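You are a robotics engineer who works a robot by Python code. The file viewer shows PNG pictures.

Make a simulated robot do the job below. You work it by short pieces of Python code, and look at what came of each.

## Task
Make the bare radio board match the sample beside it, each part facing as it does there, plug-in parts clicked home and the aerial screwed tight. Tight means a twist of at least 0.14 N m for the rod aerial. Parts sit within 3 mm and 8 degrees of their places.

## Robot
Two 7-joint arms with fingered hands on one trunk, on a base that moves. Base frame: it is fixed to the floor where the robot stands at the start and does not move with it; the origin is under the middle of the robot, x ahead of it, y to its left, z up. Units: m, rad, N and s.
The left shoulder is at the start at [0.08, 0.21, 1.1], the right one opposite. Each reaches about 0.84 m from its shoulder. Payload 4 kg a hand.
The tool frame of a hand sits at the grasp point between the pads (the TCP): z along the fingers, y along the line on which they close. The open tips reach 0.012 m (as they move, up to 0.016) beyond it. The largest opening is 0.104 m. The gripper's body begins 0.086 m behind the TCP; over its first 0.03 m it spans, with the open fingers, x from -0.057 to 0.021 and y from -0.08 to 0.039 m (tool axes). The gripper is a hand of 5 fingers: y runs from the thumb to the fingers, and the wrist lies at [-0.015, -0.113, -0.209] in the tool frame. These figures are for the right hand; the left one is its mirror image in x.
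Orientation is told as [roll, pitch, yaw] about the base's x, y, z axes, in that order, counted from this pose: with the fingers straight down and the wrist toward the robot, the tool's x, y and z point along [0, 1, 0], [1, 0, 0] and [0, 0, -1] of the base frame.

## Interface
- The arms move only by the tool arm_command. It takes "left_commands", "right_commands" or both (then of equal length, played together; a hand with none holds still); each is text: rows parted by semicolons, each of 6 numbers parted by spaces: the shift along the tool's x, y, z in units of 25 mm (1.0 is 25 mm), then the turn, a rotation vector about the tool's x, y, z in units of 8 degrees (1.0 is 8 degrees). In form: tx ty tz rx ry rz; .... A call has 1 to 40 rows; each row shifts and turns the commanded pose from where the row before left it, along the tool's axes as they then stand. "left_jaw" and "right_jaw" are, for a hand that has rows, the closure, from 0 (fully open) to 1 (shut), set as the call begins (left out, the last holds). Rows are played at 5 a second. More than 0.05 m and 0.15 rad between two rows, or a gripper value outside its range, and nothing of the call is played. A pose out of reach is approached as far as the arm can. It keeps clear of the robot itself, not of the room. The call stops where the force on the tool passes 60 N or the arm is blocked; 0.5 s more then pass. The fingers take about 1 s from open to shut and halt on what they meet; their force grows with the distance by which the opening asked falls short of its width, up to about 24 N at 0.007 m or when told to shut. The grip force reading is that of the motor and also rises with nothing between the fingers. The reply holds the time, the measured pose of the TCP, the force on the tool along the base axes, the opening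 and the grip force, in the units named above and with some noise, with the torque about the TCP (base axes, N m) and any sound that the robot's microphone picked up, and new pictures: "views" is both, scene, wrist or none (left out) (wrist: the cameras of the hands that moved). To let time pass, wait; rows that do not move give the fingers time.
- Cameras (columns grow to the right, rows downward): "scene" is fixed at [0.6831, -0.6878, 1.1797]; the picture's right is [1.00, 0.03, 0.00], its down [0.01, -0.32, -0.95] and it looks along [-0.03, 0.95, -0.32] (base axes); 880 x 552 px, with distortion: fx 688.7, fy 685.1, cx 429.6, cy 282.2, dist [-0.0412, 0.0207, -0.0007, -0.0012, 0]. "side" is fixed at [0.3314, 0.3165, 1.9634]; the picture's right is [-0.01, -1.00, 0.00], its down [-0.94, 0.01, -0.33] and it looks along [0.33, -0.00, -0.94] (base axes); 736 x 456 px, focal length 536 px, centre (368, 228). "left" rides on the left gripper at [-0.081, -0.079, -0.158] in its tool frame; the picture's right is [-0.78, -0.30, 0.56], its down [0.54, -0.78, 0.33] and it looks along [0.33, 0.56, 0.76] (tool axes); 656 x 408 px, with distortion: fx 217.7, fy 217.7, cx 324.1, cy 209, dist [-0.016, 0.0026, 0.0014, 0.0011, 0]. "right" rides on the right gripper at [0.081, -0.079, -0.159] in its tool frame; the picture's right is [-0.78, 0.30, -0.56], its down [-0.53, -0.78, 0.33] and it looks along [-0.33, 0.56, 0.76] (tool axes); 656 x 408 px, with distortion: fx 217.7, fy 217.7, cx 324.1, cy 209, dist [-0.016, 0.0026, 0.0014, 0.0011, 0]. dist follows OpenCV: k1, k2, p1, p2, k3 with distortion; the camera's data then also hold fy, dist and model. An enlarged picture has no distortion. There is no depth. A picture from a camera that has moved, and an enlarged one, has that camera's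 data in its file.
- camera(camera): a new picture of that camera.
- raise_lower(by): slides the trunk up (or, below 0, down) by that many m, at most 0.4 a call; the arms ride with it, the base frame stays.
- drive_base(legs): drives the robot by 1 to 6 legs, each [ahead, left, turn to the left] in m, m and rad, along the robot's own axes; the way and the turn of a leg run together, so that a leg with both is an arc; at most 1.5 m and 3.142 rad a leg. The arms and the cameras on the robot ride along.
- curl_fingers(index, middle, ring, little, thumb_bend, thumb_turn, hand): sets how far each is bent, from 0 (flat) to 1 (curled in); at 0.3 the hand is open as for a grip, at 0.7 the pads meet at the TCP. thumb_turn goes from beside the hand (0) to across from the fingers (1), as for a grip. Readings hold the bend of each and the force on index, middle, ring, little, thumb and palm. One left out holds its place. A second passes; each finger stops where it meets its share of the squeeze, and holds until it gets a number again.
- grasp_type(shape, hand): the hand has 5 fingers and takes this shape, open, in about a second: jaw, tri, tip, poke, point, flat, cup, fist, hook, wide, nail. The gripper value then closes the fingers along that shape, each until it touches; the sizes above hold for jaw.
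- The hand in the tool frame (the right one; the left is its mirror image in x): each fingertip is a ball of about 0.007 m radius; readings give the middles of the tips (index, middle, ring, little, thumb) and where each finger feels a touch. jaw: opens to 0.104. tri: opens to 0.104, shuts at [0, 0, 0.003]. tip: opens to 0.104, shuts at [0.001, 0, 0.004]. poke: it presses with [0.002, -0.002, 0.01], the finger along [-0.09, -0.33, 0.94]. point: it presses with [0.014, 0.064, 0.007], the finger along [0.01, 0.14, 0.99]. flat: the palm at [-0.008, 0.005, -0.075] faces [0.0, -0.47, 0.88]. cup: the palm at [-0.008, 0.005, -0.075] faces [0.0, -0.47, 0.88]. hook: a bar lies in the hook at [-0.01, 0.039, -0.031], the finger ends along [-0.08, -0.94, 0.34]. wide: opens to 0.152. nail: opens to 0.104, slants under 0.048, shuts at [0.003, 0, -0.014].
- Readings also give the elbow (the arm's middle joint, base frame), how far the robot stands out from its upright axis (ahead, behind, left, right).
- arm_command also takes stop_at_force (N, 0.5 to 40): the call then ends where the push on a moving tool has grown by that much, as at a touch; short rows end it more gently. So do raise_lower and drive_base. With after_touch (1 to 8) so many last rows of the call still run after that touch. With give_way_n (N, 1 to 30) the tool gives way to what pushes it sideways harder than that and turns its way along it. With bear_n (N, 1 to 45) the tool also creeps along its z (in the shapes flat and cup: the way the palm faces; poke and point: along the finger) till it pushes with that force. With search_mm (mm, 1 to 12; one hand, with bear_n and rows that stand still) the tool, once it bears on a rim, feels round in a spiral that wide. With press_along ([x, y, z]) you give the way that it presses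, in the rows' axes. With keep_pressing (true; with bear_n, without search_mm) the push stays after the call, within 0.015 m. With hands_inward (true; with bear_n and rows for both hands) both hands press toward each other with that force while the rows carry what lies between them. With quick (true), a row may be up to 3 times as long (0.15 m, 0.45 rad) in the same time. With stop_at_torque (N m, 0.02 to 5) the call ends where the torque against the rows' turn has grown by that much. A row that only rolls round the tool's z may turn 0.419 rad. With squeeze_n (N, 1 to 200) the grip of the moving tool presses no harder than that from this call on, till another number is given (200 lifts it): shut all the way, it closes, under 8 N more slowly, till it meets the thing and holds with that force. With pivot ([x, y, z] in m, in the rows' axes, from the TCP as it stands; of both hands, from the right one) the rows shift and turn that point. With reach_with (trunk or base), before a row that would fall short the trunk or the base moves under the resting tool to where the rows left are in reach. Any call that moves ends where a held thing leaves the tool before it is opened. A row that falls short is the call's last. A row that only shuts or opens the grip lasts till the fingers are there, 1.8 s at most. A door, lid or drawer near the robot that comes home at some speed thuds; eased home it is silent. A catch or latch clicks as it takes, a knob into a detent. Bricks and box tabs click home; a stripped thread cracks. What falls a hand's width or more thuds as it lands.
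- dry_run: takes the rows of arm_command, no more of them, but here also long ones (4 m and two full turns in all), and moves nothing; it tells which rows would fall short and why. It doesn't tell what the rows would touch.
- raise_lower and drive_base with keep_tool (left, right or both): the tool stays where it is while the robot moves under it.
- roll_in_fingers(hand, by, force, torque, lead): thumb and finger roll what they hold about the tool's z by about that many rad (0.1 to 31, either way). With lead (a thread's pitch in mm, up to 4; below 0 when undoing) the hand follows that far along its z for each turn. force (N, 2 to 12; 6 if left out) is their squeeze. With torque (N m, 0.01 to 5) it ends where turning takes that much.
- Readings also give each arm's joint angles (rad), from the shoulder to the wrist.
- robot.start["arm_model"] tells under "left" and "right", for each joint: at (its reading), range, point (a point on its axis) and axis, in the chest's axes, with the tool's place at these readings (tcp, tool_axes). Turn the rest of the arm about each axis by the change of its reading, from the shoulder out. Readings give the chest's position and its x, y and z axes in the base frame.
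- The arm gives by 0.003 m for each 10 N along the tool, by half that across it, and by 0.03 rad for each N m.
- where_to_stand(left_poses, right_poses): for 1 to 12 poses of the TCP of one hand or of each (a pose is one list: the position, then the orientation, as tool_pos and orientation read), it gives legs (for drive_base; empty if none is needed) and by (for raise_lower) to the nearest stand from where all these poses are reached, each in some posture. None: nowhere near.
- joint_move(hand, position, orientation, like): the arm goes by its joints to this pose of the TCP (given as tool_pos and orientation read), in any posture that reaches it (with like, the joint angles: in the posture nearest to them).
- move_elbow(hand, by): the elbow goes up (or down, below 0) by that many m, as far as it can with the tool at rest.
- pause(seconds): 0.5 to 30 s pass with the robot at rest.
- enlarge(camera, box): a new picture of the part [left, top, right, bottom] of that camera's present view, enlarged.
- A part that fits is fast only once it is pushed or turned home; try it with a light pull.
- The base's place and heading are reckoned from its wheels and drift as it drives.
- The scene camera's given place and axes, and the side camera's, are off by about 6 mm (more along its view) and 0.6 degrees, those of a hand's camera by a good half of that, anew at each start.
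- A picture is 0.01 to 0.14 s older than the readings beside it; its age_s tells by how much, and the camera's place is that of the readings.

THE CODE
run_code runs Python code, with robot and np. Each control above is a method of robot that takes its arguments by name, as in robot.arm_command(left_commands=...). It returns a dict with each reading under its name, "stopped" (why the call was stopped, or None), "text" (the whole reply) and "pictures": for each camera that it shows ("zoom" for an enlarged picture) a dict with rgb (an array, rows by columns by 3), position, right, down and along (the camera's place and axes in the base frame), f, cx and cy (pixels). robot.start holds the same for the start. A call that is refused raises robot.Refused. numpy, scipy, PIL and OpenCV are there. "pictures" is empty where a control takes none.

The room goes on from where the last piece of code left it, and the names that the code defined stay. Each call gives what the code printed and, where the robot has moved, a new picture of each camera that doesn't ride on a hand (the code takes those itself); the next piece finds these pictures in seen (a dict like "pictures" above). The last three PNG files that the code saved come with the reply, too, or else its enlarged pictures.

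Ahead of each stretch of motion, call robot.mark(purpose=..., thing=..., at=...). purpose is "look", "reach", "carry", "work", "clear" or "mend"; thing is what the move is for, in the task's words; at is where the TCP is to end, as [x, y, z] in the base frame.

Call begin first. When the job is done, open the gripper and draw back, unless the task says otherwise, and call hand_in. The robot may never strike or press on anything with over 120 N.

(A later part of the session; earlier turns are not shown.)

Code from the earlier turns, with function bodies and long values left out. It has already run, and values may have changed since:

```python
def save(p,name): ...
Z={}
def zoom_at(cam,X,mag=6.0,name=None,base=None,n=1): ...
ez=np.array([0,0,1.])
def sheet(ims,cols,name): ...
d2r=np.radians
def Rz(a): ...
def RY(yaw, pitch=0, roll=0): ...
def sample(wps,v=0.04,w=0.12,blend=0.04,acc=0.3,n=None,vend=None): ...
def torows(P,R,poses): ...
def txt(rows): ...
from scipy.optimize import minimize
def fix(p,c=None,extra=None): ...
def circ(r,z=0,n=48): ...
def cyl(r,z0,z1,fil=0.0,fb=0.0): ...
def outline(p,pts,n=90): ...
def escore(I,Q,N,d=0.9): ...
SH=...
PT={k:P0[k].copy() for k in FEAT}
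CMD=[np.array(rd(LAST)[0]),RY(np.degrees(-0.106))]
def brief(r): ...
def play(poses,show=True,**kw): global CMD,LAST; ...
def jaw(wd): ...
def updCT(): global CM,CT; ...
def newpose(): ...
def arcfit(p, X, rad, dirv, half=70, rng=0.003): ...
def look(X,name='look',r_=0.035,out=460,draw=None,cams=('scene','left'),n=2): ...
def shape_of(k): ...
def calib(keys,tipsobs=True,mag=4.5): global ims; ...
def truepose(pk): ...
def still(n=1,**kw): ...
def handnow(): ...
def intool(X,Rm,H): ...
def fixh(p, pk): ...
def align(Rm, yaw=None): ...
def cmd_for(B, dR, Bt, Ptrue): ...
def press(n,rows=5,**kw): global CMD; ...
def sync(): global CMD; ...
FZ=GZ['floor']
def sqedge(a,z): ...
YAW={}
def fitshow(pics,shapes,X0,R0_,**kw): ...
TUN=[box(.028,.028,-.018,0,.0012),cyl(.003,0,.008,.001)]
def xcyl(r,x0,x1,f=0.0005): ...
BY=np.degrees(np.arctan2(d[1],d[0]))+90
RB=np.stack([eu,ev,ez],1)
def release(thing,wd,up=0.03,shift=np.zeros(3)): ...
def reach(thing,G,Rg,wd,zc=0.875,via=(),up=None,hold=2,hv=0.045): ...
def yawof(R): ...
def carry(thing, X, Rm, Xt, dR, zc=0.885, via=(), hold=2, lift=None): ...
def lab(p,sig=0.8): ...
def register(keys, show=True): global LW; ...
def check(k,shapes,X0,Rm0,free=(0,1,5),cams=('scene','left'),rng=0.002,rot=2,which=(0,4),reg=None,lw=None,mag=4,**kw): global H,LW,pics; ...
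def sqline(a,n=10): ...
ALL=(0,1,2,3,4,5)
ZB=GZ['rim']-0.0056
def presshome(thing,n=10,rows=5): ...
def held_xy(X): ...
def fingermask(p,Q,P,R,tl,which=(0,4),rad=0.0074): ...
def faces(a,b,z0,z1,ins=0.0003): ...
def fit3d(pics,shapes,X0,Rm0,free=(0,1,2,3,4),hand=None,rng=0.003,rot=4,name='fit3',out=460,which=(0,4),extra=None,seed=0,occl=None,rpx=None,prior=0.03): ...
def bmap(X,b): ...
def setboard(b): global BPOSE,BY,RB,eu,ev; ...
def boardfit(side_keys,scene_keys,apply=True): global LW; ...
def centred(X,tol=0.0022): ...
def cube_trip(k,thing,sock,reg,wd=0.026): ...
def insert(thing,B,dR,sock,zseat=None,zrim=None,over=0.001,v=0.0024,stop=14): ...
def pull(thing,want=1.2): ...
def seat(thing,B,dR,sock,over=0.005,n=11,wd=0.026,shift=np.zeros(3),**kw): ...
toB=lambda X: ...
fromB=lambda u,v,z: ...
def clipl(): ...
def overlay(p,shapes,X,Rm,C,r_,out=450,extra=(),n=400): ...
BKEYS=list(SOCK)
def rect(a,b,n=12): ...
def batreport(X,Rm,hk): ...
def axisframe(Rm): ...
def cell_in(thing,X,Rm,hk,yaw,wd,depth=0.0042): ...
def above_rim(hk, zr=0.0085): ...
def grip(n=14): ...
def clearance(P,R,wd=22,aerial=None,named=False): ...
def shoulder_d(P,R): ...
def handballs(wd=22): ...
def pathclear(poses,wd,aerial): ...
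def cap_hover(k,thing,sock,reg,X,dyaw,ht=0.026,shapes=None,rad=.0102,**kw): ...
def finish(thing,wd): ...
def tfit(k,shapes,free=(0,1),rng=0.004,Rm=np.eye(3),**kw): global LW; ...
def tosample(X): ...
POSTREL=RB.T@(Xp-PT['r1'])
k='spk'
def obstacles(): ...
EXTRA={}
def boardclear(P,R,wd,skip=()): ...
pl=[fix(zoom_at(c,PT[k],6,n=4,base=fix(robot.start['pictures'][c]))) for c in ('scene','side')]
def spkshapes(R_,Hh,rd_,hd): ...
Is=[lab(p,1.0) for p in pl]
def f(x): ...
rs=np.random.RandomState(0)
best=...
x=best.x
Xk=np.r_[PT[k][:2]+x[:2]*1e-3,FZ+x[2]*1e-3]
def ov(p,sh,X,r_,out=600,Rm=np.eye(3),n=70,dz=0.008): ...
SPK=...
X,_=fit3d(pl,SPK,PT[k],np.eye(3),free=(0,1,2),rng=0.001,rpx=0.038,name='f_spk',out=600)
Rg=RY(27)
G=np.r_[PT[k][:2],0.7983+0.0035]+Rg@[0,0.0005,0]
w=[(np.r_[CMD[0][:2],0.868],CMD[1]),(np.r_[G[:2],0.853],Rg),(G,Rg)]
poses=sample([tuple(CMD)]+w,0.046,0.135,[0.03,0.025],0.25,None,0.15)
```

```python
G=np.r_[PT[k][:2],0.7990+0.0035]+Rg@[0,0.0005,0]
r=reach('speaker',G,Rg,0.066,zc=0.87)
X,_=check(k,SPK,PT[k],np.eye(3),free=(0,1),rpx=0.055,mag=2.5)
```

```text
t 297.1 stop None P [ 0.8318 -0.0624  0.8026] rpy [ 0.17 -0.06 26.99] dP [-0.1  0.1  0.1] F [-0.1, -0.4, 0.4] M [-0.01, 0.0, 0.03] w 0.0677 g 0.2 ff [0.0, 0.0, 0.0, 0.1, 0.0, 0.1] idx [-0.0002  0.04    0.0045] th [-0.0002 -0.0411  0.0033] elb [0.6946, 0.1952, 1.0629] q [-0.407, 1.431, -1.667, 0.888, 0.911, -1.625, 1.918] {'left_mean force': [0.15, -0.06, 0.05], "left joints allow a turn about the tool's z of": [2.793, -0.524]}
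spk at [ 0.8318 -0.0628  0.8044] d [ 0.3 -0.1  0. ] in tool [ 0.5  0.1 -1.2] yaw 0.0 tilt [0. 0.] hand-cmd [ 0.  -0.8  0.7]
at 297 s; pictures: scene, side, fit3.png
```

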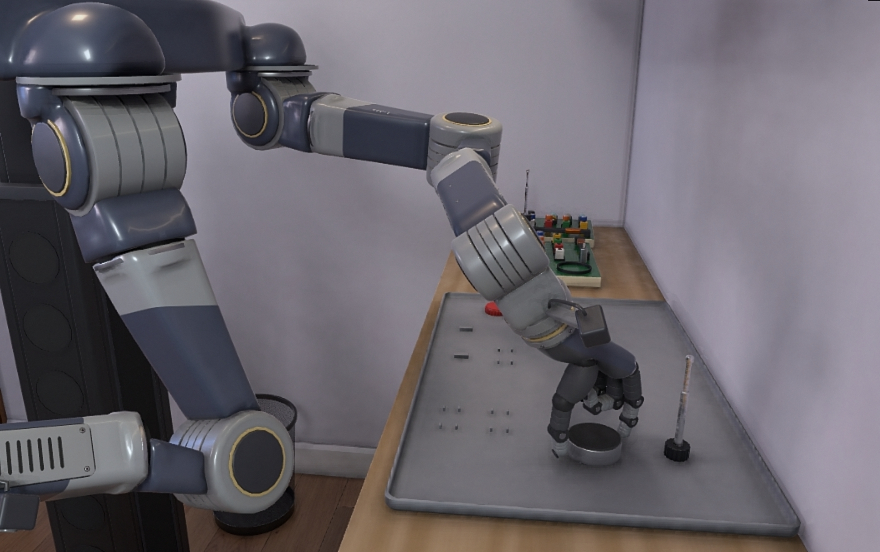

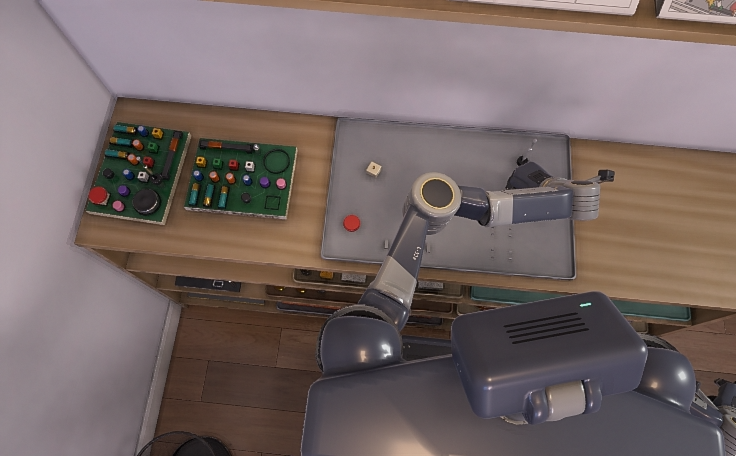

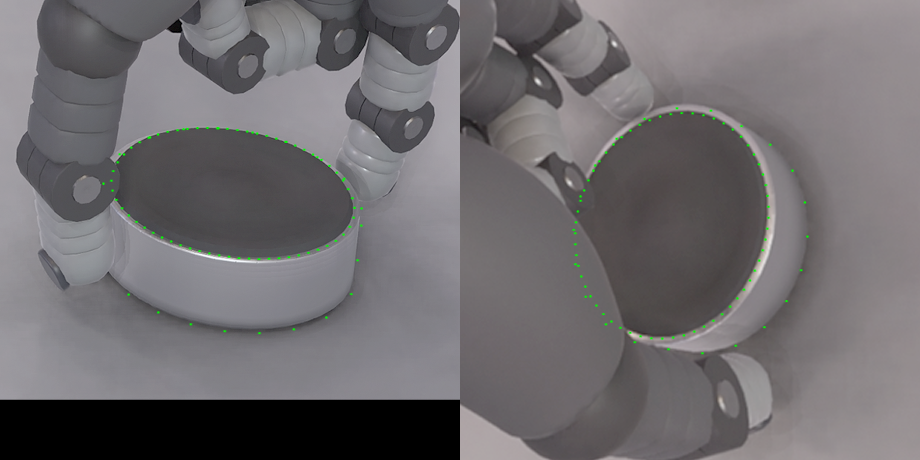

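```python
r=grip(12)
X=held_xy(PT[k]); print(X,(X-PT[k])*1000); X=np.r_[(X[:2]+PT[k][:2])/2,X[2]]
X,Rm=carry('speaker',X,np.eye(3),PT['spkS']+[0,0,0.005+0.020],Rz(d2r(0)),zc=0.885,via=[(np.r_[PT['spkS'][:2]+[-0.012,-0.06],0.883],CMD[1])])
boardfit(BKEYS,BKEYS)
X,Rm=check(k,SPK,X,Rm,free=(0,1,2,3,4),rng=0.003,rot=4,extra=[circ(0.0312)+PT['spkS']],rpx=0.055,mag=2.5,reg=['tun'])
print('bottom-socket',(X-0.020*Rm[:,2]-PT['spkS'])*1000)
```

```text
t 299.0 stop None P [ 0.8316 -0.0625  0.8024] rpy [ 0.17  0.11 26.93] dP [-0.3  0.  -0.1] F [0.0, -0.4, 0.5] M [-0.02, 0.0, -0.02] w 0.0504 g 12.1 ff [11.6, 0.1, 0.1, 0.0, 11.7, 0.0] idx [0.0002 0.033  0.0037] th [-0.0013 -0.0331  0.0031] elb [0.6945, 0.1986, 1.0608] q [-0.407, 1.431, -1.667, 0.888, 0.911, -1.625, 1.918] {'left_mean force': [-0.02, 0.04, -0.25], 'left_touch': [[0.0004, 0.0288, 0.0041], None, None, None, [-0.0006, -0.0279, 0.0027]], "left joints allow a turn about the tool's z of": [2.793, -0.524]}
[ 0.8321 -0.063   0.8044] [ 0.6506 -0.2858  0.    ]
t 304.2 stop None P [0.9109 0.5275 0.8329] rpy [ 0.11  0.   26.93] dP [-0.7  1.4  2.2] F [-0.6, -0.2, -0.2] M [-0.02, 0.04, -0.02] w 0.0505 g 11.9 ff [11.4, 0.1, 0.0, 0.0, 11.4, 0.1] idx [0.0002 0.033  0.0037] th [-0.0001 -0.0337  0.0026] elb [0.5266, 0.6052, 1.077] q [1.264, 1.499, -1.684, 1.492, 0.976, -1.042, 0.99] {'left_mean force': [0.05, -0.18, -0.38], 'left_touch': [[0.0001, 0.029, 0.0041], None, None, None, [-0.0003, -0.0279, 0.003]], "left joints allow a turn about the tool's z of": [2.094, -2.094]}
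board [-0.4  -0.06] mm 0.19 deg [('sc', 'tun', 0.95, 0.0)]
reg [ 0.1  0.4 -0.3 -0.5  0.3  0.4] {'tun': 0.3}
spk at [0.9118 0.5261 0.8346] d [0.3 0.4 2.1] in tool [-0.4  0.  -2.6] yaw 0.0 tilt [-0.1  0. ] hand-cmd [-0.   0.3  1.4]
bottom-socket [0.3163 0.2953 7.1005]
at 304 s; pictures: scene, side, reg.png, fit3.png
```

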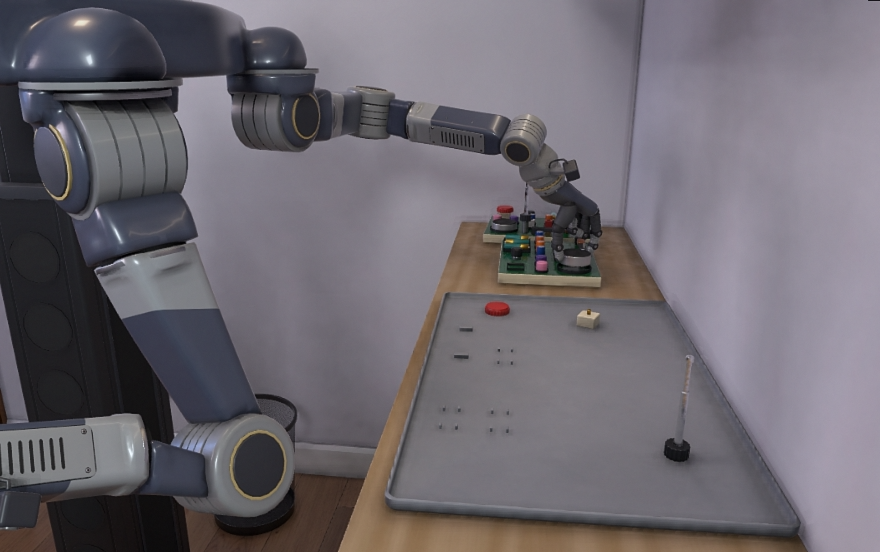

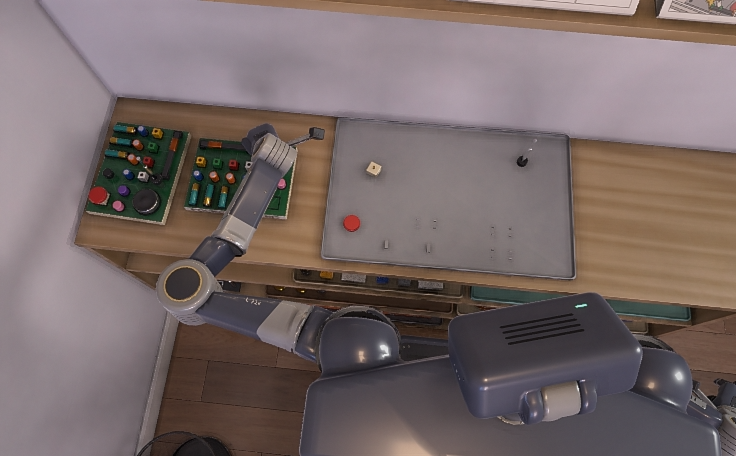

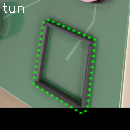

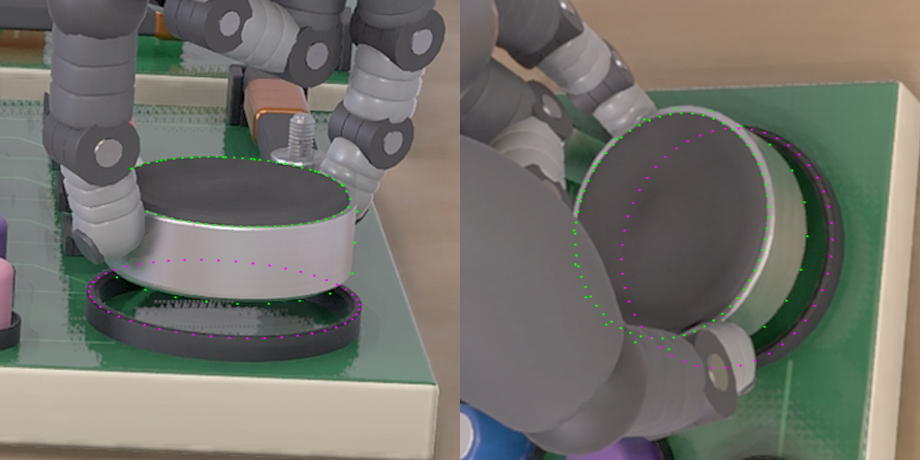

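```python
r=insert('speaker',X-0.020*Rm[:,2],align(Rm),PT['spkS'],over=0.004)
print(r.get('heard'))
if 'snap' in str(r.get('heard')): finish('speaker',0.063)
X,Rm=check(k,SPK,np.r_[PT['spkS'][:2],ZB+0.0205],np.eye(3),free=(0,1,2,3,4),rng=0.002,rot=2,reg=['tun'],rpx=0.055,mag=2.5); print((X[2]-ZB)*1000)
```

```text
t 306.4 stop None P [0.9118 0.5253 0.8182] rpy [ 0.11 -0.11 26.93] dP [ 0.5 -0.5  4.4] F [-0.5, 0.0, 5.0] M [0.0, 0.05, 0.05] w 0.0505 g 11.8 ff [11.6, 0.0, 0.1, 0.1, 12.3, 0.1] idx [0.0002 0.033  0.0037] th [-0.0001 -0.0337  0.0026] elb [0.5304, 0.6057, 1.0706] q [1.26, 1.466, -1.7, 1.482, 0.941, -1.025, 1.0] {'left_mean force': [-1.02, 0.31, 6.13], 'left_touch': [[0.0006, 0.0285, 0.0038], None, None, None, [0.0003, -0.0286, 0.0032]], "left joints allow a turn about the tool's z of": [2.094, -2.094], 'heard': 'snap'}
snap
t 307.3 stop None P [0.9111 0.5253 0.819 ] rpy [ 0.11  0.   26.93] dP [-0.1 -0.6  0.2] F [-0.2, -0.5, -1.5] M [0.0, -0.03, -0.02] w 0.0505 g 12.0 ff [11.5, 0.0, 0.0, 0.0, 11.8, 0.1] idx [0.0002 0.033  0.0037] th [-0.0001 -0.0337  0.0026] elb [0.5289, 0.6063, 1.0701] q [1.262, 1.47, -1.696, 1.485, 0.944, -1.03, 0.998] {'left_mean force': [0.31, -0.37, -1.66], 'left_touch': [[0.0004, 0.0293, 0.0037], None, None, None, [-0.0005, -0.028, 0.0031]], "left joints allow a turn about the tool's z of": [2.094, -2.094]}
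t 307.7 stop None P [0.9111 0.5253 0.8186] rpy [ 0.    0.   26.99] dP [-0.1 -0.6  2.8] F [0.6, -1.3, 2.1] M [-0.02, 0.02, 0.0] w 0.0505 g 12.5 ff [11.6, 0.0, 0.1, 0.0, 11.6, 0.0] idx [0.0002 0.033  0.0037] th [-0.0001 -0.0337  0.0026] elb [0.5256, 0.6046, 1.0673] q [1.262, 1.466, -1.696, 1.484, 0.941, -1.026, 0.998] {'left_touch': [[-0.0005, 0.0287, 0.0046], None, None, None, [-0.0002, -0.0278, 0.0031]], "left joints allow a turn about the tool's z of": [2.094, -2.094]}
t 309.2 stop None P [0.9099 0.5265 0.8173] rpy [ 0.06  0.11 26.99] dP [-1.3  0.6  1.5] F [0.5, -0.5, -0.7] M [-0.01, 0.0, -0.03] w 0.0621 g 0.1 ff [0.0, 0.0, 0.0, 0.0, 0.0, 0.0] idx [-0.0002  0.0395  0.0044] th [-0.0001 -0.0401  0.0034] elb [0.5256, 0.6046, 1.0673] q [1.262, 1.464, -1.698, 1.484, 0.939, -1.026, 0.998] {'left_mean force': [0.17, 0.04, 0.71], "left joints allow a turn about the tool's z of": [2.094, -2.094]}
reg [0. 0. 0. 0. 0. 0.] {}
spk at [0.9116 0.5253 0.8217] d [ 0.  -0.5 -0.5] in tool [-0.8 -0.2 -4.9] yaw -0.0 tilt [0.1 0. ] hand-cmd [0.2 0.2 1. ]
19.950510012281985
at 309 s; pictures: scene, side, fit3.png
```

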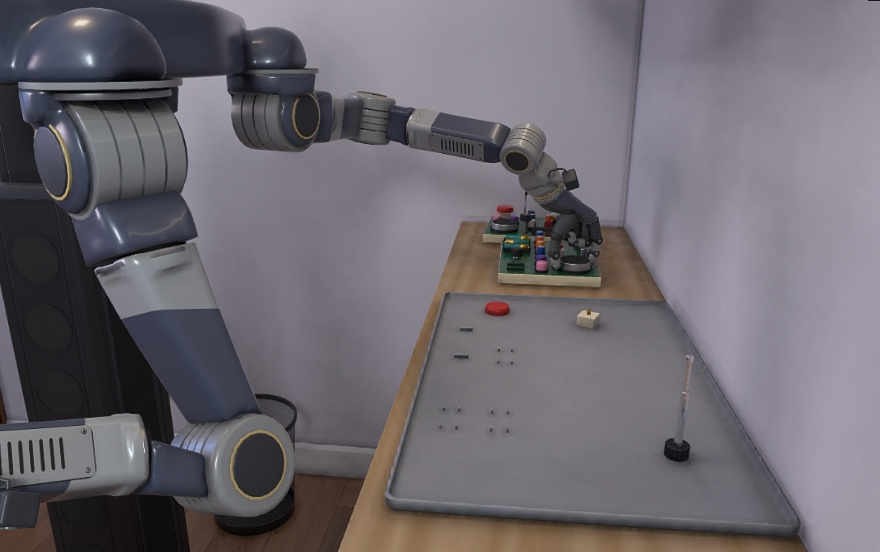

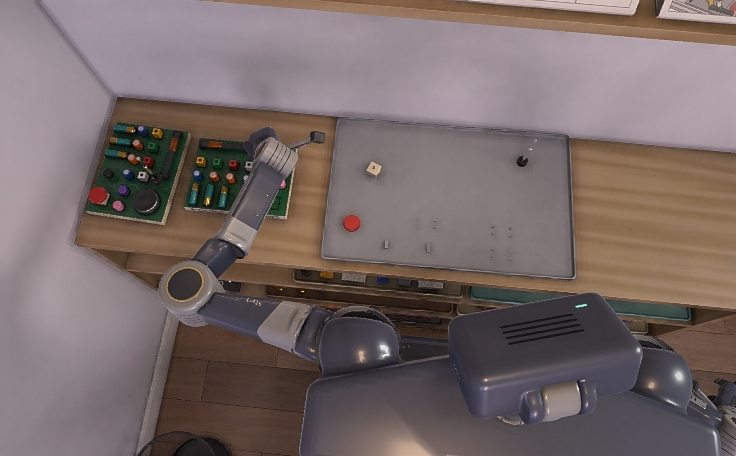

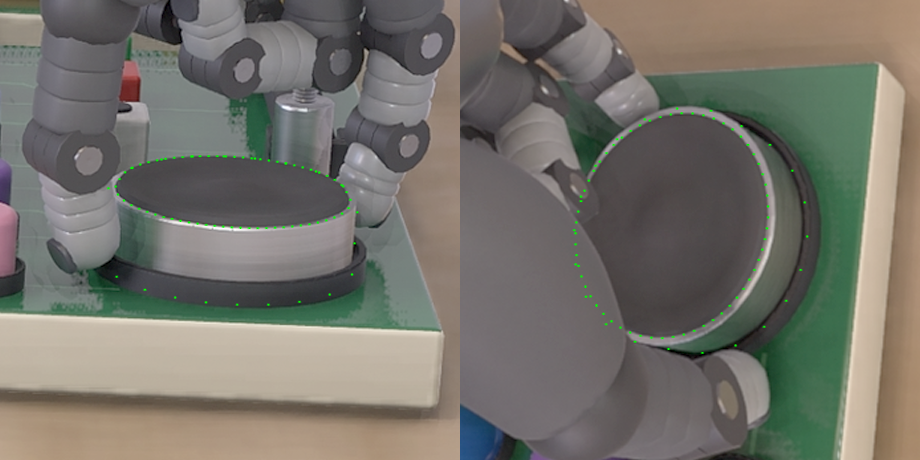

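```python
k='tuner'; EXTRA['spk']=(*PT['spkS'][:2],0.029,ZB+0.020)
print(YAW, [ (s[0] if isinstance(s,tuple) else s).max(0) for s in TUN])
X,Rm=tfit(k,TUN,free=(0,1,5),Rm=Rz(d2r(-28.7)),rng=0.002,rot=3,rpx=0.035,name='f_tun'); print(yawof(Rm))
save(Z['tun_hand'],'tun_hand.png')
for yaw in (-5.8,84.2): print(yaw,boardclear(np.r_[PT['tun'][:2],ZB+0.017],RY(yaw),36),shoulder_d(np.r_[PT['tun'][:2],ZB+0.017],RY(yaw)))
```

```text
{'yellow': np.float64(42.7856774369691), 'white': np.float64(34.602661123876466), 'red': np.float64(-11.307815182851039), 'green': np.float64(17.35280576202795), 'tuner': np.float64(-28.687926046388945), 'batA': np.float64(-93.79315838337955), 'batB': np.float64(-96.56470522354859), 'batC': np.float64(-95.36978653082164), 'ferr': np.float64(174.808597468406)} [array([0.014, 0.014, 0.   ]), array([0.003, 0.003, 0.008])]
tuner [0.8939 0.2927 0.8026] d [-0.  0.  0.]
-28.700717496180392
-5.8 {'r6': 0.9, 'r5': 13.7, 'pot': 29.2} 0.363
84.2 {'pot': 7.0, 'r5': 27.2, 'r6': 30.8} 0.374
at 309 s; pictures: f_tun.png, tun_hand.png
```

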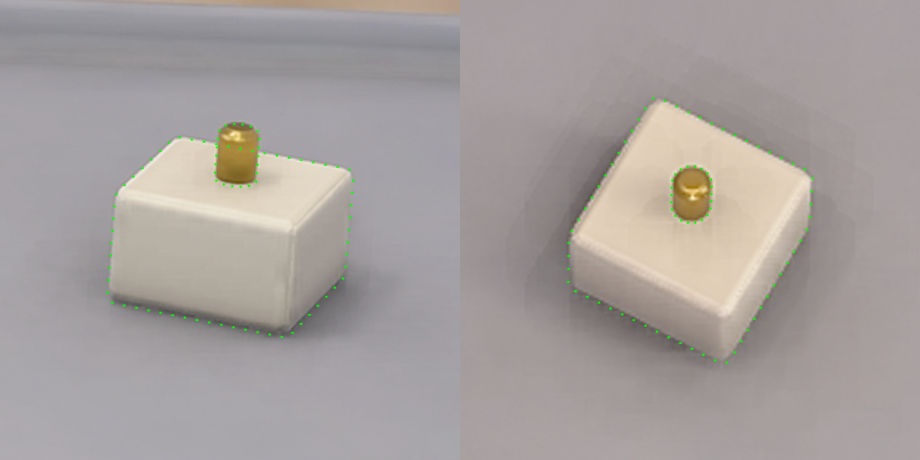

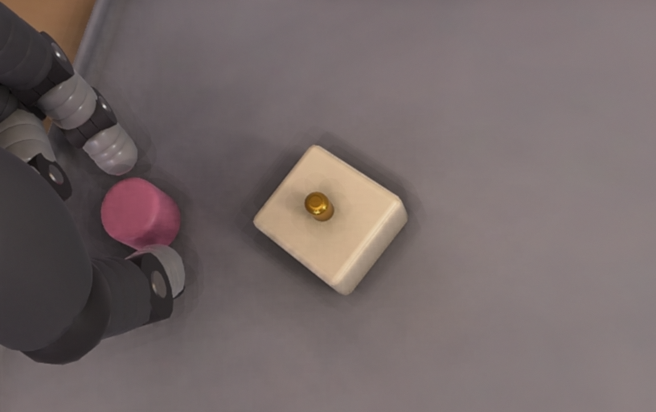

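```python
for yaw in (-5.8,84.2):
  for roll in (0,8,15):
    Rg=RY(yaw,0,roll); G=np.r_[PT['tun'][:2],ZB+0.013]-Rg@[0,0,0.0035]
    print(yaw,roll,boardclear(G,Rg,34),boardclear(G,Rg,24))
for yaw in (-28.7,61.3):
    Rg=RY(yaw); G=np.r_[PT[k][:2],0.802]; print(yaw,clearance(G,Rg,62),robot.dry_run(left_commands=txt(torows(*CMD,[(G+[0,0,0.06],Rg),(G,Rg),(G+[0,0,0.06],Rg),(PT['tun']+[0,0,0.06],RY(yaw+22.9)),(PT['tun']+[0,0,0.008],RY(yaw+22.9))])))['text'][:60])
```

```text
-5.8 0 {'r6': 1.1, 'r5': 14.0, 'pot': 28.8} {'r6': 4.2, 'r5': 16.0, 'pot': 28.8}
-5.8 8 {'r6': 2.1, 'r5': 12.8, 'pot': 22.5} {'r6': 5.0, 'r5': 14.9, 'pot': 22.5}
-5.8 15 {'r6': 2.9, 'r5': 11.6, 'pot': 15.9} {'r6': 5.8, 'r5': 13.8, 'pot': 15.9}
84.2 0 {'pot': 7.8, 'r5': 27.0, 'r6': 30.6} {'pot': 11.8, 'r5': 26.5, 'r6': 29.7}
84.2 8 {'pot': 7.7, 'r5': 28.5, 'r6': 30.7} {'pot': 11.9, 'r5': 28.0, 'r6': 29.7}
84.2 15 {'pot': 7.8, 'r5': 29.8, 'r6': 30.7} {'pot': 12.0, 'r5': 29.3, 'r6': 29.8}
-28.7 [np.float64(98.2)] every row is in reach
left fingertips at the last pose, as n
61.3 [np.float64(79.8)] every row is in reach
left fingertips at the last pose, as n
at 309 s; pictures: scene, side
```

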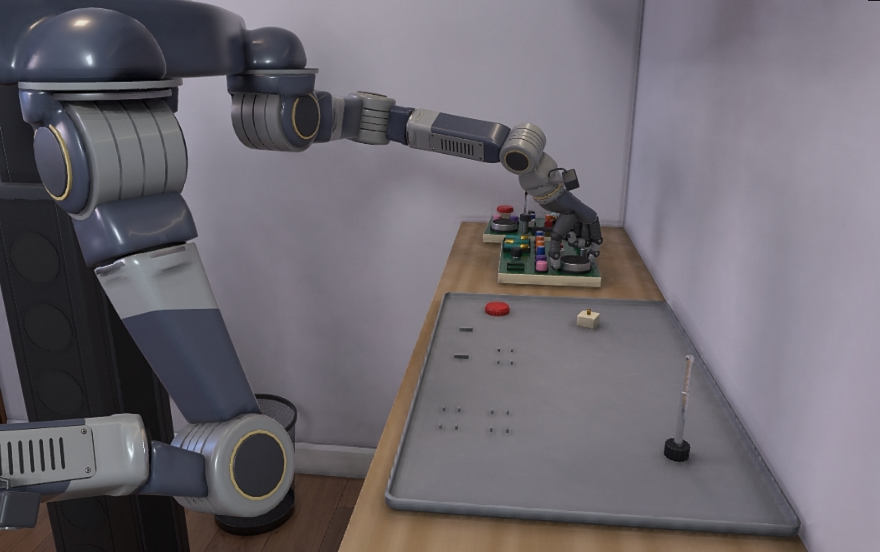

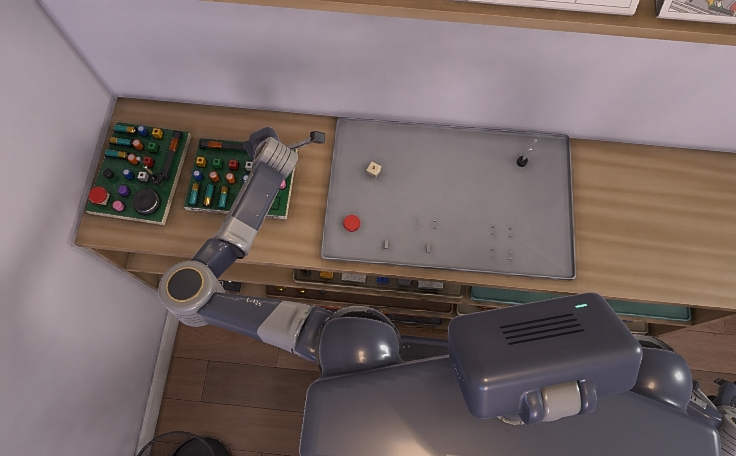

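```python
YT=61.3; Rg=RY(YT); G=np.r_[PT[k][:2],0.7982+0.0035]+Rg@[0,0.0005,0]
r=reach('tuner',G,Rg,None,zc=0.872)
X,Rm=check(k,TUN,PT[k],Rz(d2r(-28.7)),free=(0,1,5),rpx=0.045,mag=3)
```

```text
t 312.2 stop None P [0.8934 0.2923 0.8025] rpy [ 0.11  0.   61.08] dP [-0.8 -0.8  0.8] F [0.4, 0.2, 0.6] M [-0.03, -0.03, 0.01] w 0.0621 g 0.0 ff [0.1, 0.0, 0.1, 0.1, 0.0, 0.0] idx [-0.0002  0.0395  0.0044] th [-0.0001 -0.0401  0.0034] elb [0.6908, 0.4643, 1.0518] q [0.534, 1.412, -1.698, 1.436, 0.867, -1.756, 2.084] {'left_mean force': [-0.3, 0.04, 0.08], "left joints allow a turn about the tool's z of": [1.571, -1.396]}
tuner at [0.8934 0.2918 0.8026] d [-0.6 -0.9  0. ] in tool [-0.5 -0.3 -0.7] yaw -29.2 tilt [0. 0.] hand-cmd [-1.1 -0.8  0.2]
at 312 s; pictures: scene, side, fit3.png
```

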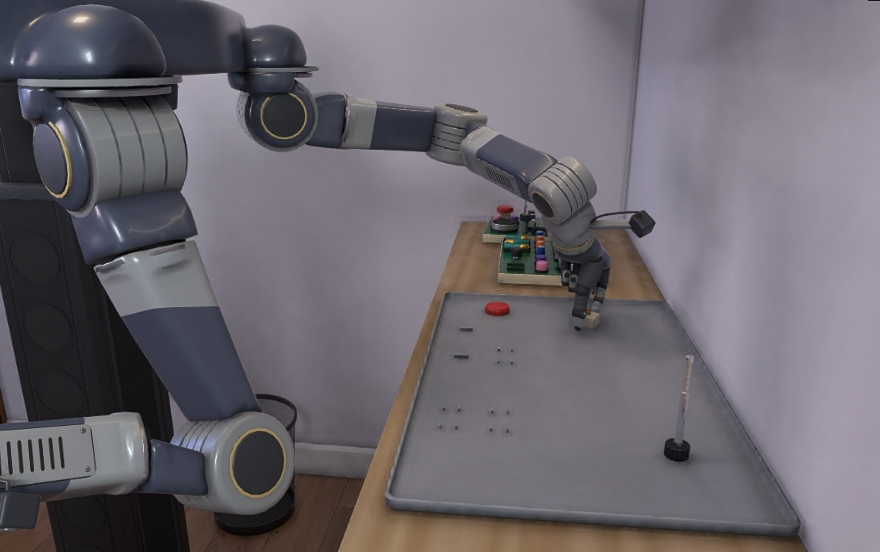

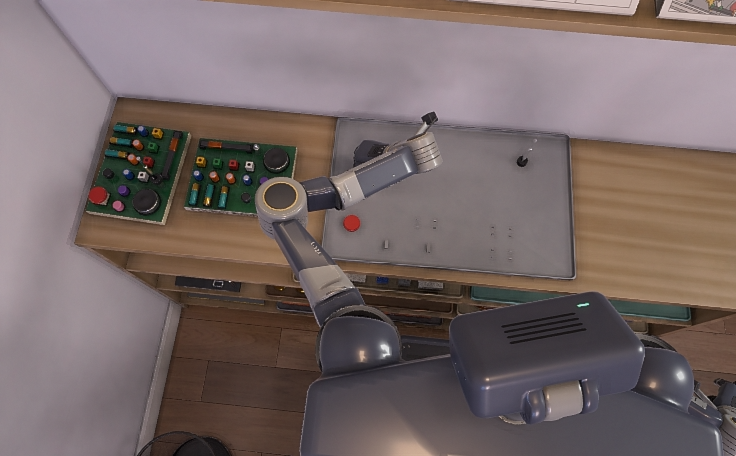

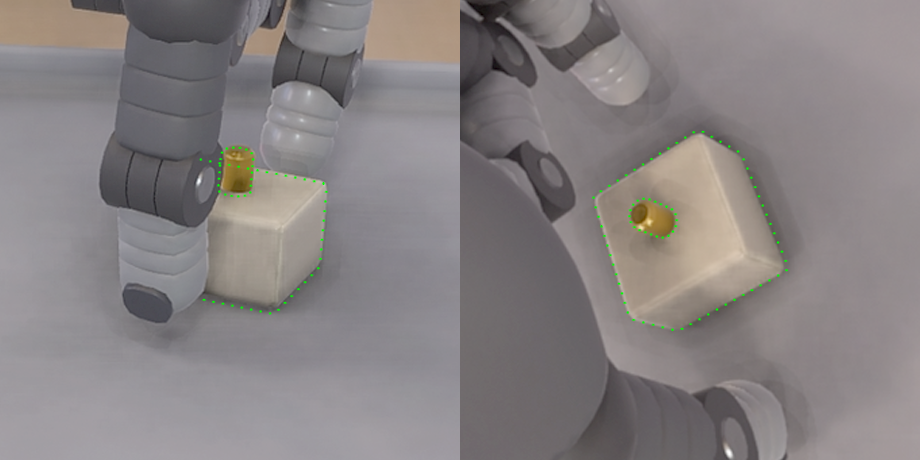

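```python
r=grip(13)
assert 0.017<r['left_width']<0.03
X=held_xy(PT[k]); print(X,(X-PT[k])*1000)
X,Rm=carry('tuner',X,Rz(d2r(-28.7)),PT['tun']+[0,0,0.0045+0.018],Rz(d2r(BY+28.7)),zc=0.868)
print(SH['tuns'].max(0))
X,Rm=check(k,TUN,X,Rm,free=ALL,rng=0.003,rot=4,extra=[sqline(.0324)@RB.T+PT['tun']],rpx=0.036,mag=3,cams=('scene','left'))
print('bottom-socket',(X-0.018*Rm[:,2]-PT['tun'])*1000, BY)
```

```text
t 315.3 stop None P [0.8934 0.2923 0.8026] rpy [ 0.11  0.   61.08] dP [-0.8 -0.8  0.9] F [-0.7, 0.4, -0.2] M [-0.03, 0.01, 0.0] w 0.0222 g 13.2 ff [11.9, 0.1, 0.0, 0.0, 11.9, 0.0] idx [-0.0015  0.0167  0.0036] th [ 0.0001 -0.0204  0.0029] elb [0.6851, 0.4649, 1.0558] q [0.534, 1.412, -1.698, 1.436, 0.867, -1.756, 2.084] {'left_mean force': [-0.02, -0.19, 0.11], 'left_touch': [[-0.0002, 0.0118, 0.0043], None, None, None, [-0.0001, -0.0152, 0.0033]], "left joints allow a turn about the tool's z of": [1.571, -1.396]}
[0.8939 0.2911 0.8026] [-0.0343 -1.5203  0.    ]
t 318.2 stop None P [0.8036 0.5322 0.8305] rpy [ 0.11 -0.23 84.11] dP [-0.2  0.8  1.6] F [-0.9, 0.4, 0.3] M [0.01, 0.01, -0.03] w 0.0222 g 13.0 ff [11.8, 0.0, 0.0, 0.1, 11.7, 0.1] idx [0.     0.0168 0.0041] th [ 0.0001 -0.0204  0.0029] elb [0.5464, 0.599, 1.1097] q [1.199, 1.585, -1.812, 1.691, 0.993, -1.662, 2.11] {'left_mean force': [0.3, -0.23, -0.71], 'left_touch': [[0.0004, 0.0135, 0.0039], None, None, None, [0.0002, -0.0152, 0.0029]], "left joints allow a turn about the tool's z of": [1.396, -1.396]}
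[0.0162 0.0162 0.    ]
tuner at [0.8041 0.5304 0.8311] d [-0.2  0.9  1.3] in tool [ 0.  -1.1 -0. ] yaw -6.0 tilt [0.8 1.5] hand-cmd [0.4 0.1 2.2]
bottom-socket [-0.4757  0.4615  5.7677] -5.770809825609234
at 318 s; pictures: scene, side, fit3.png
```

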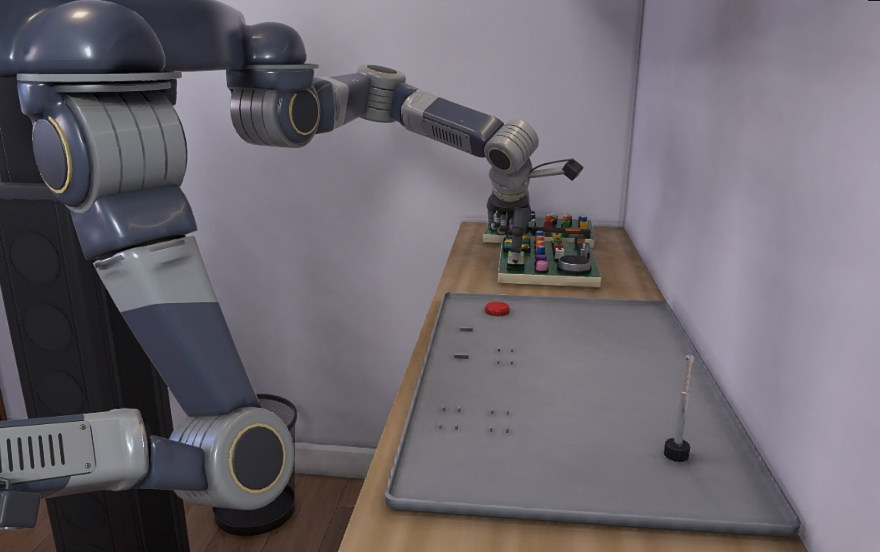

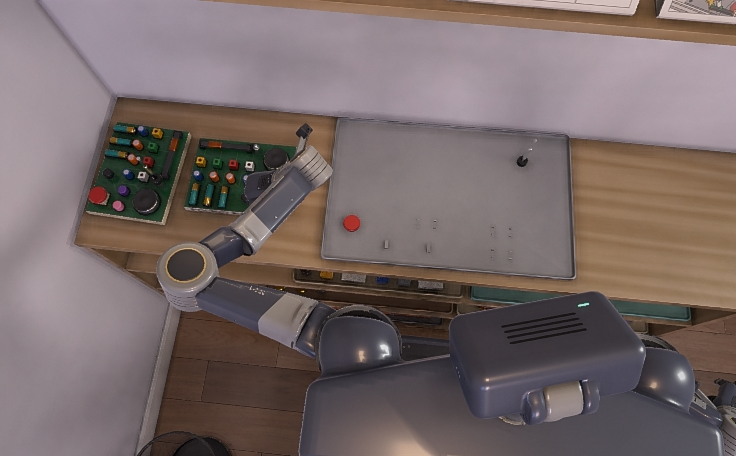

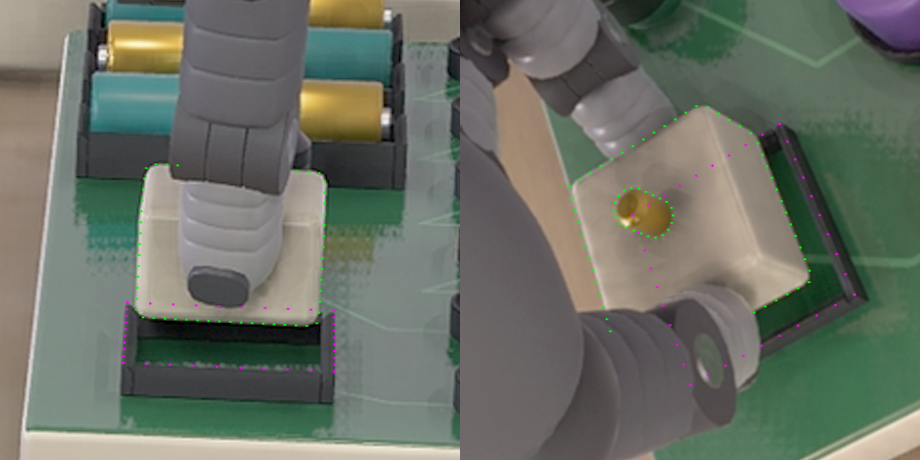

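```python
r=insert('tuner',X-0.018*Rm[:,2],align(Rm,BY),PT['tun'],over=0.0045)
print(r.get('heard'))
if 'snap' in str(r.get('heard')): finish('tuner',0.034)
X,Rm=check(k,TUN,np.r_[PT['tun'][:2],ZB+0.0185],Rz(d2r(BY)),free=ALL,rng=0.002,rot=2,rpx=0.036,mag=3); print((X[2]-ZB)*1000)
```

```text
t 320.2 stop None P [0.8037 0.531  0.8188] rpy [-0.63 -1.78 84.11] dP [-0.4  0.6  5.7] F [0.0, -0.1, 8.0] M [-0.08, 0.0, 0.0] w 0.0225 g 12.9 ff [13.1, 0.1, 0.1, 0.0, 13.3, 0.1] idx [0.     0.0168 0.0041] th [ 0.0001 -0.0204  0.0029] elb [0.5474, 0.5977, 1.1021] q [1.187, 1.555, -1.843, 1.693, 0.941, -1.655, 2.149] {'left_mean force': [-0.24, 0.07, 8.79], 'left_touch': [[0.0002, 0.0123, 0.0036], None, None, None, [0.0003, -0.0154, 0.0029]], "left joints allow a turn about the tool's z of": [1.222, -1.222], 'heard': 'snap'}
snap
t 321.1 stop None P [0.8046 0.5312 0.8205] rpy [-0.34 -1.49 84.11] dP [0.6 0.8 0.3] F [-0.2, 0.1, -3.7] M [-0.02, 0.01, 0.01] w 0.0223 g 12.4 ff [11.8, 0.1, 0.0, 0.0, 11.8, 0.0] idx [0.     0.0168 0.0041] th [ 0.0001 -0.0204  0.0029] elb [0.5476, 0.5984, 1.104] q [1.19, 1.56, -1.836, 1.698, 0.946, -1.662, 2.145] {'left_mean force': [-0.14, 0.03, -3.06], 'left_touch': [[-0.0006, 0.013, 0.0039], None, None, None, [0.0002, -0.0148, 0.0038]], "left joints allow a turn about the tool's z of": [1.222, -1.222]}
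t 322.1 stop None P [0.8047 0.5308 0.8196] rpy [-0.63 -1.55 84.  ] dP [0.7 0.4 2.4] F [-0.6, -0.3, 2.5] M [-0.02, 0.02, 0.0] w 0.0223 g 13.0 ff [12.4, 0.0, 0.1, 0.0, 12.1, 0.1] idx [0.     0.0168 0.0041] th [ 0.0001 -0.0204  0.0029] elb [0.5503, 0.5984, 1.1046] q [1.189, 1.555, -1.838, 1.696, 0.941, -1.66, 2.147] {'left_touch': [[0.0003, 0.0126, 0.0034], None, None, None, [-0.0002, -0.0152, 0.0035]], "left joints allow a turn about the tool's z of": [1.222, -1.222]}
t 323.4 stop None P [0.8046 0.5307 0.8174] rpy [-0.52 -1.55 84.  ] dP [0.6 0.3 0.2] F [0.1, -0.5, 0.1] M [0.01, -0.01, -0.01] w 0.0338 g 0.1 ff [0.0, 0.0, 0.1, 0.0, 0.1, 0.1] idx [0.0004 0.024  0.0035] th [-0.0003 -0.0249  0.0029] elb [0.5489, 0.5969, 1.1018] q [1.189, 1.553, -1.84, 1.695, 0.939, -1.66, 2.149] {'left_mean force': [-0.25, 0.29, 1.26], "left joints allow a turn about the tool's z of": [1.222, -1.222]}
tuner at [0.8046 0.5306 0.8181] d [ 0.2  1.1 -2.1] in tool [ 0.4 -0.5 -1.7] yaw -5.9 tilt [0.6 0.5] hand-cmd [ 1.   0.6 -0.8]
16.367552368813378
at 323 s; pictures: scene, side, fit3.png
```

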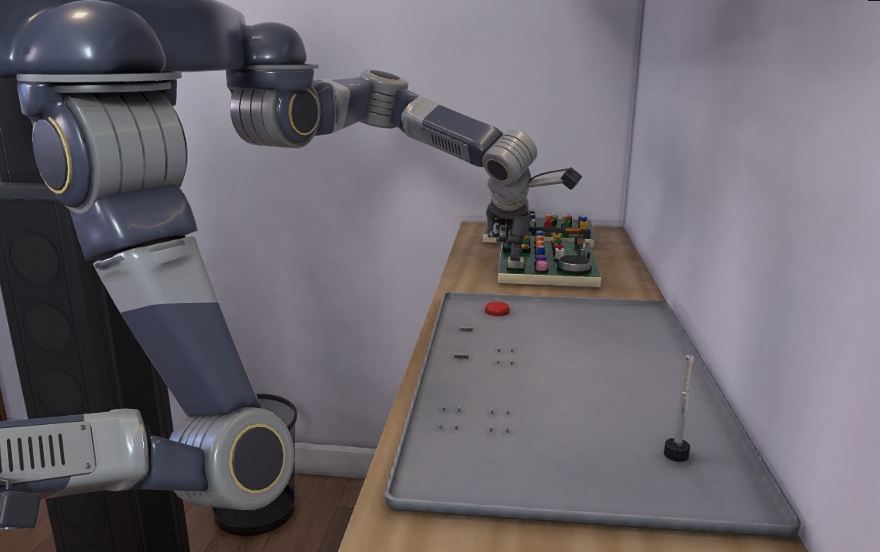

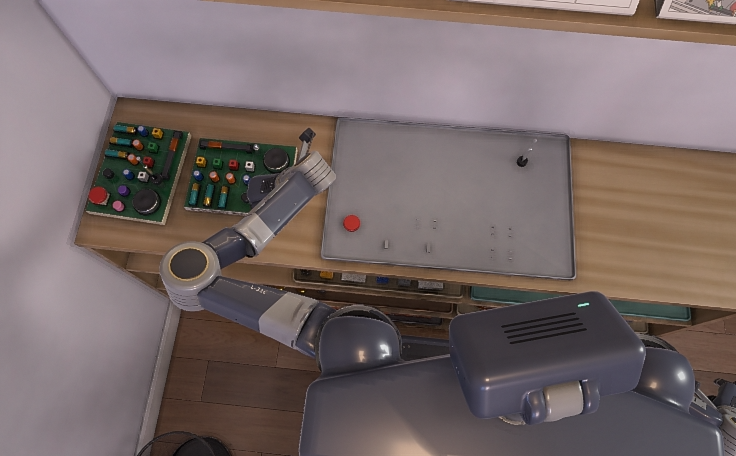

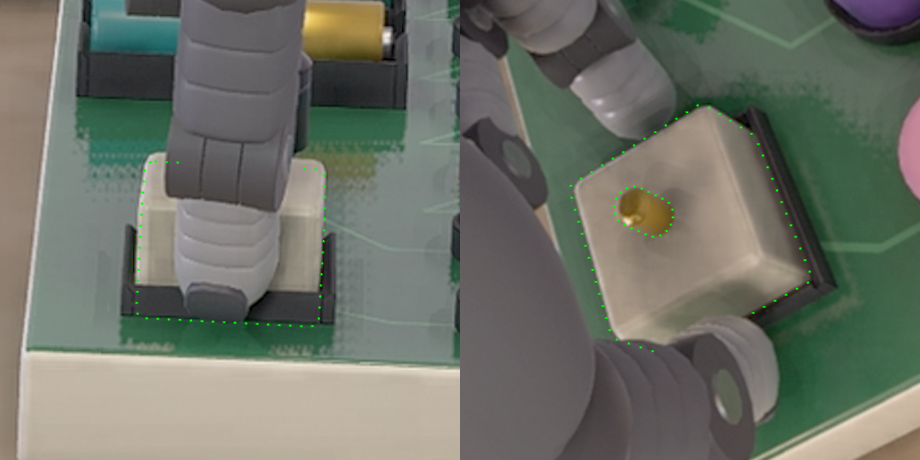

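```python
k='redk'
X,_=tfit(k,[SH['redk']],rpx=0.028,name='f_red',out=600); PT[k]=X.copy()
print(boardclear(*CMD,46))
```

```text
redk [0.7583 0.3446 0.7966] d [-0.1  0.2  0. ]
{'pot': 1.9, 'r5': 29.0, 'r6': 32.2}
at 323 s; pictures: f_red.png
```

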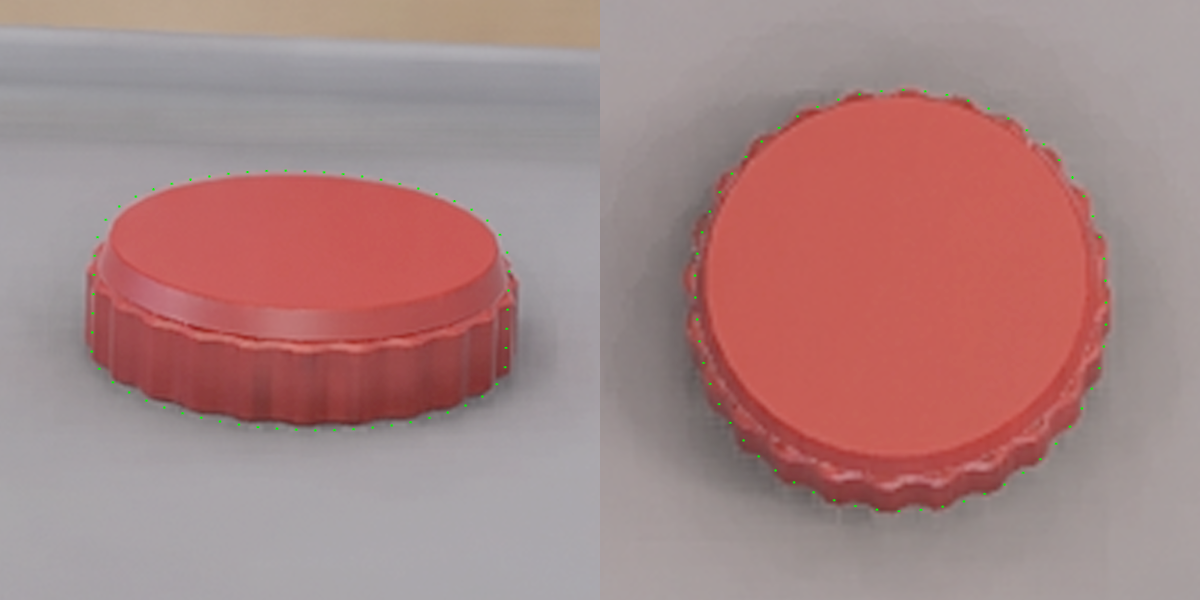

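```python
REDK=[np.vstack([circ(0.0178,0),circ(0.0187,-0.0033),circ(0.0196,-0.0045),circ(0.0196,-0.0112)]),(circ(0.0178,0),ez)]
Rg=RY(58); G=np.r_[PT[k][:2],0.7972]+Rg@[0,0.0005,0]
r=reach('red knob',G,Rg,0.046,zc=0.862)
X,_=check(k,REDK,PT[k],np.eye(3),free=(0,1),rpx=0.04,mag=3)
```

```text
t 326.4 stop None P [0.7593 0.3452 0.7978] rpy [ 0.23 -0.17 57.98] dP [0.8 0.2 0.6] F [0.5, -0.2, 0.6] M [-0.02, 0.0, 0.01] w 0.0442 g 0.0 ff [0.0, 0.1, 0.0, 0.0, 0.0, 0.0] idx [0.0004 0.0296 0.0041] th [-0.0005 -0.0306  0.0025] elb [0.6407, 0.5363, 1.1] q [0.834, 1.557, -1.943, 2.033, 0.937, -1.723, 2.391] {'left_mean force': [-0.19, 0.2, -0.22], "left joints allow a turn about the tool's z of": [0.873, -0.873]}
redk at [0.758  0.3454 0.7966] d [-0.2  0.8  0. ] in tool [-0.2 -0.5  1.3] yaw 0.0 tilt [0. 0.] hand-cmd [-0.4  0.9  0.7]
at 326 s; pictures: scene, side, fit3.png
```

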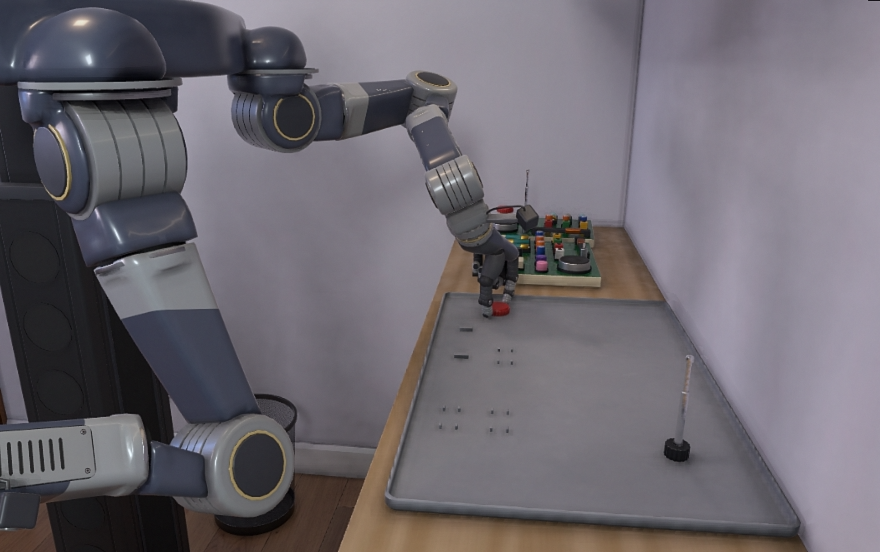

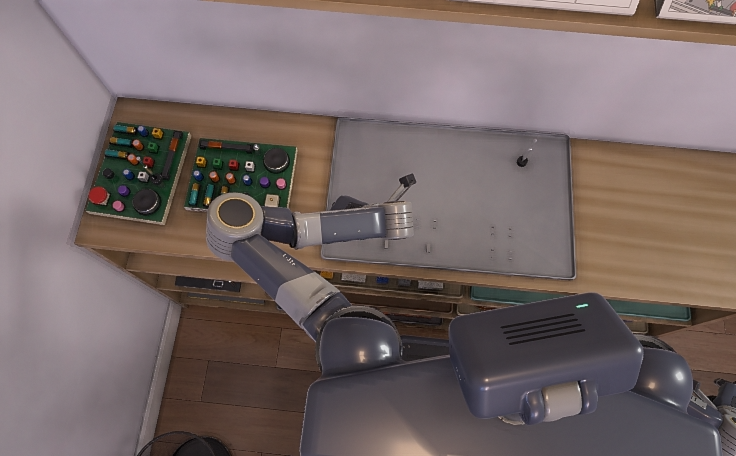

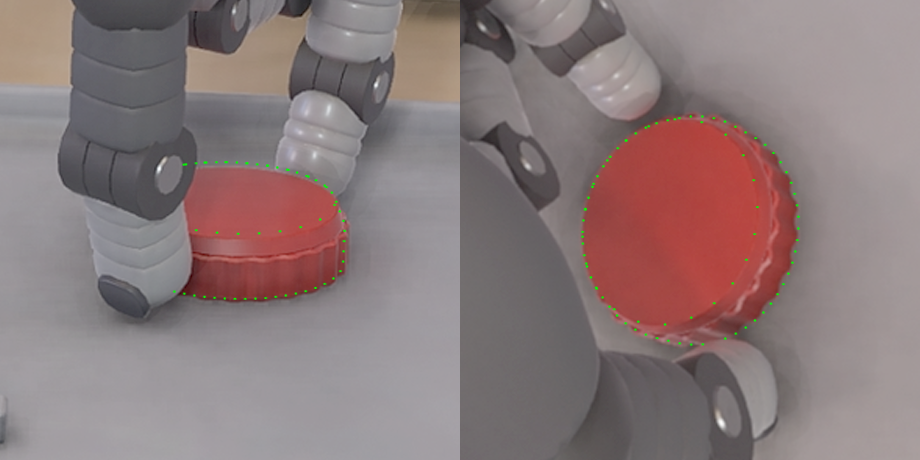

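```python
T0=np.r_[PT['tun'][:2],ZB+0.018]
pl=[zoom_at(c,T0,6,n=3,base=fix(robot.start['pictures'][c])) for c in ('scene','side')]
LW=0.3; PIN,_=fit3d(pl,[cyl(0.003,-0.008,0,0.0008)],T0+[0,0,0.008],np.eye(3),free=(0,1,2),rng=0.0015,rpx=0.03,name='pin'); LW=1.0; print('pin',PIN,(PIN-T0)*1000)
r=play([(CMD[0]+[0,0,-0.0012],CMD[1])]*3,left_jaw=1.0,squeeze_n=11)
if r['left_finger forces'][4]<7: r=still(2)
X,Rm=check(k,REDK,PT[k],np.eye(3),free=(0,1,2),rpx=0.04,mag=3)
```

```text
pin [0.804  0.5294 0.8286] [-0.344  -0.099   8.7891]
t 327.5 stop None P [0.759  0.3448 0.7976] rpy [ 0.23 -0.17 57.98] dP [ 0.5 -0.2  1.6] F [0.3, 0.5, 0.3] M [-0.07, 0.02, 0.04] w 0.0363 g 11.2 ff [9.2, 0.0, 0.0, 0.1, 9.2, 0.0] idx [0.     0.0237 0.0043] th [-0.0004 -0.0253  0.0018] elb [0.6405, 0.537, 1.0975] q [0.833, 1.555, -1.943, 2.033, 0.937, -1.723, 2.391] {'left_mean force': [0.24, -0.22, 1.26], 'left_touch': [[0.0002, 0.0189, 0.004], None, None, None, [0.0001, -0.0198, 0.0036]], "left joints allow a turn about the tool's z of": [0.873, -0.873]}
redk at [0.7578 0.3455 0.7964] d [-0.4  0.9 -0.2] in tool [-0.   0.   1.3] yaw 0.0 tilt [0. 0.] hand-cmd [-0.8  0.5  1.7]
at 327 s; pictures: scene, side, pin.png, fit3.png
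```

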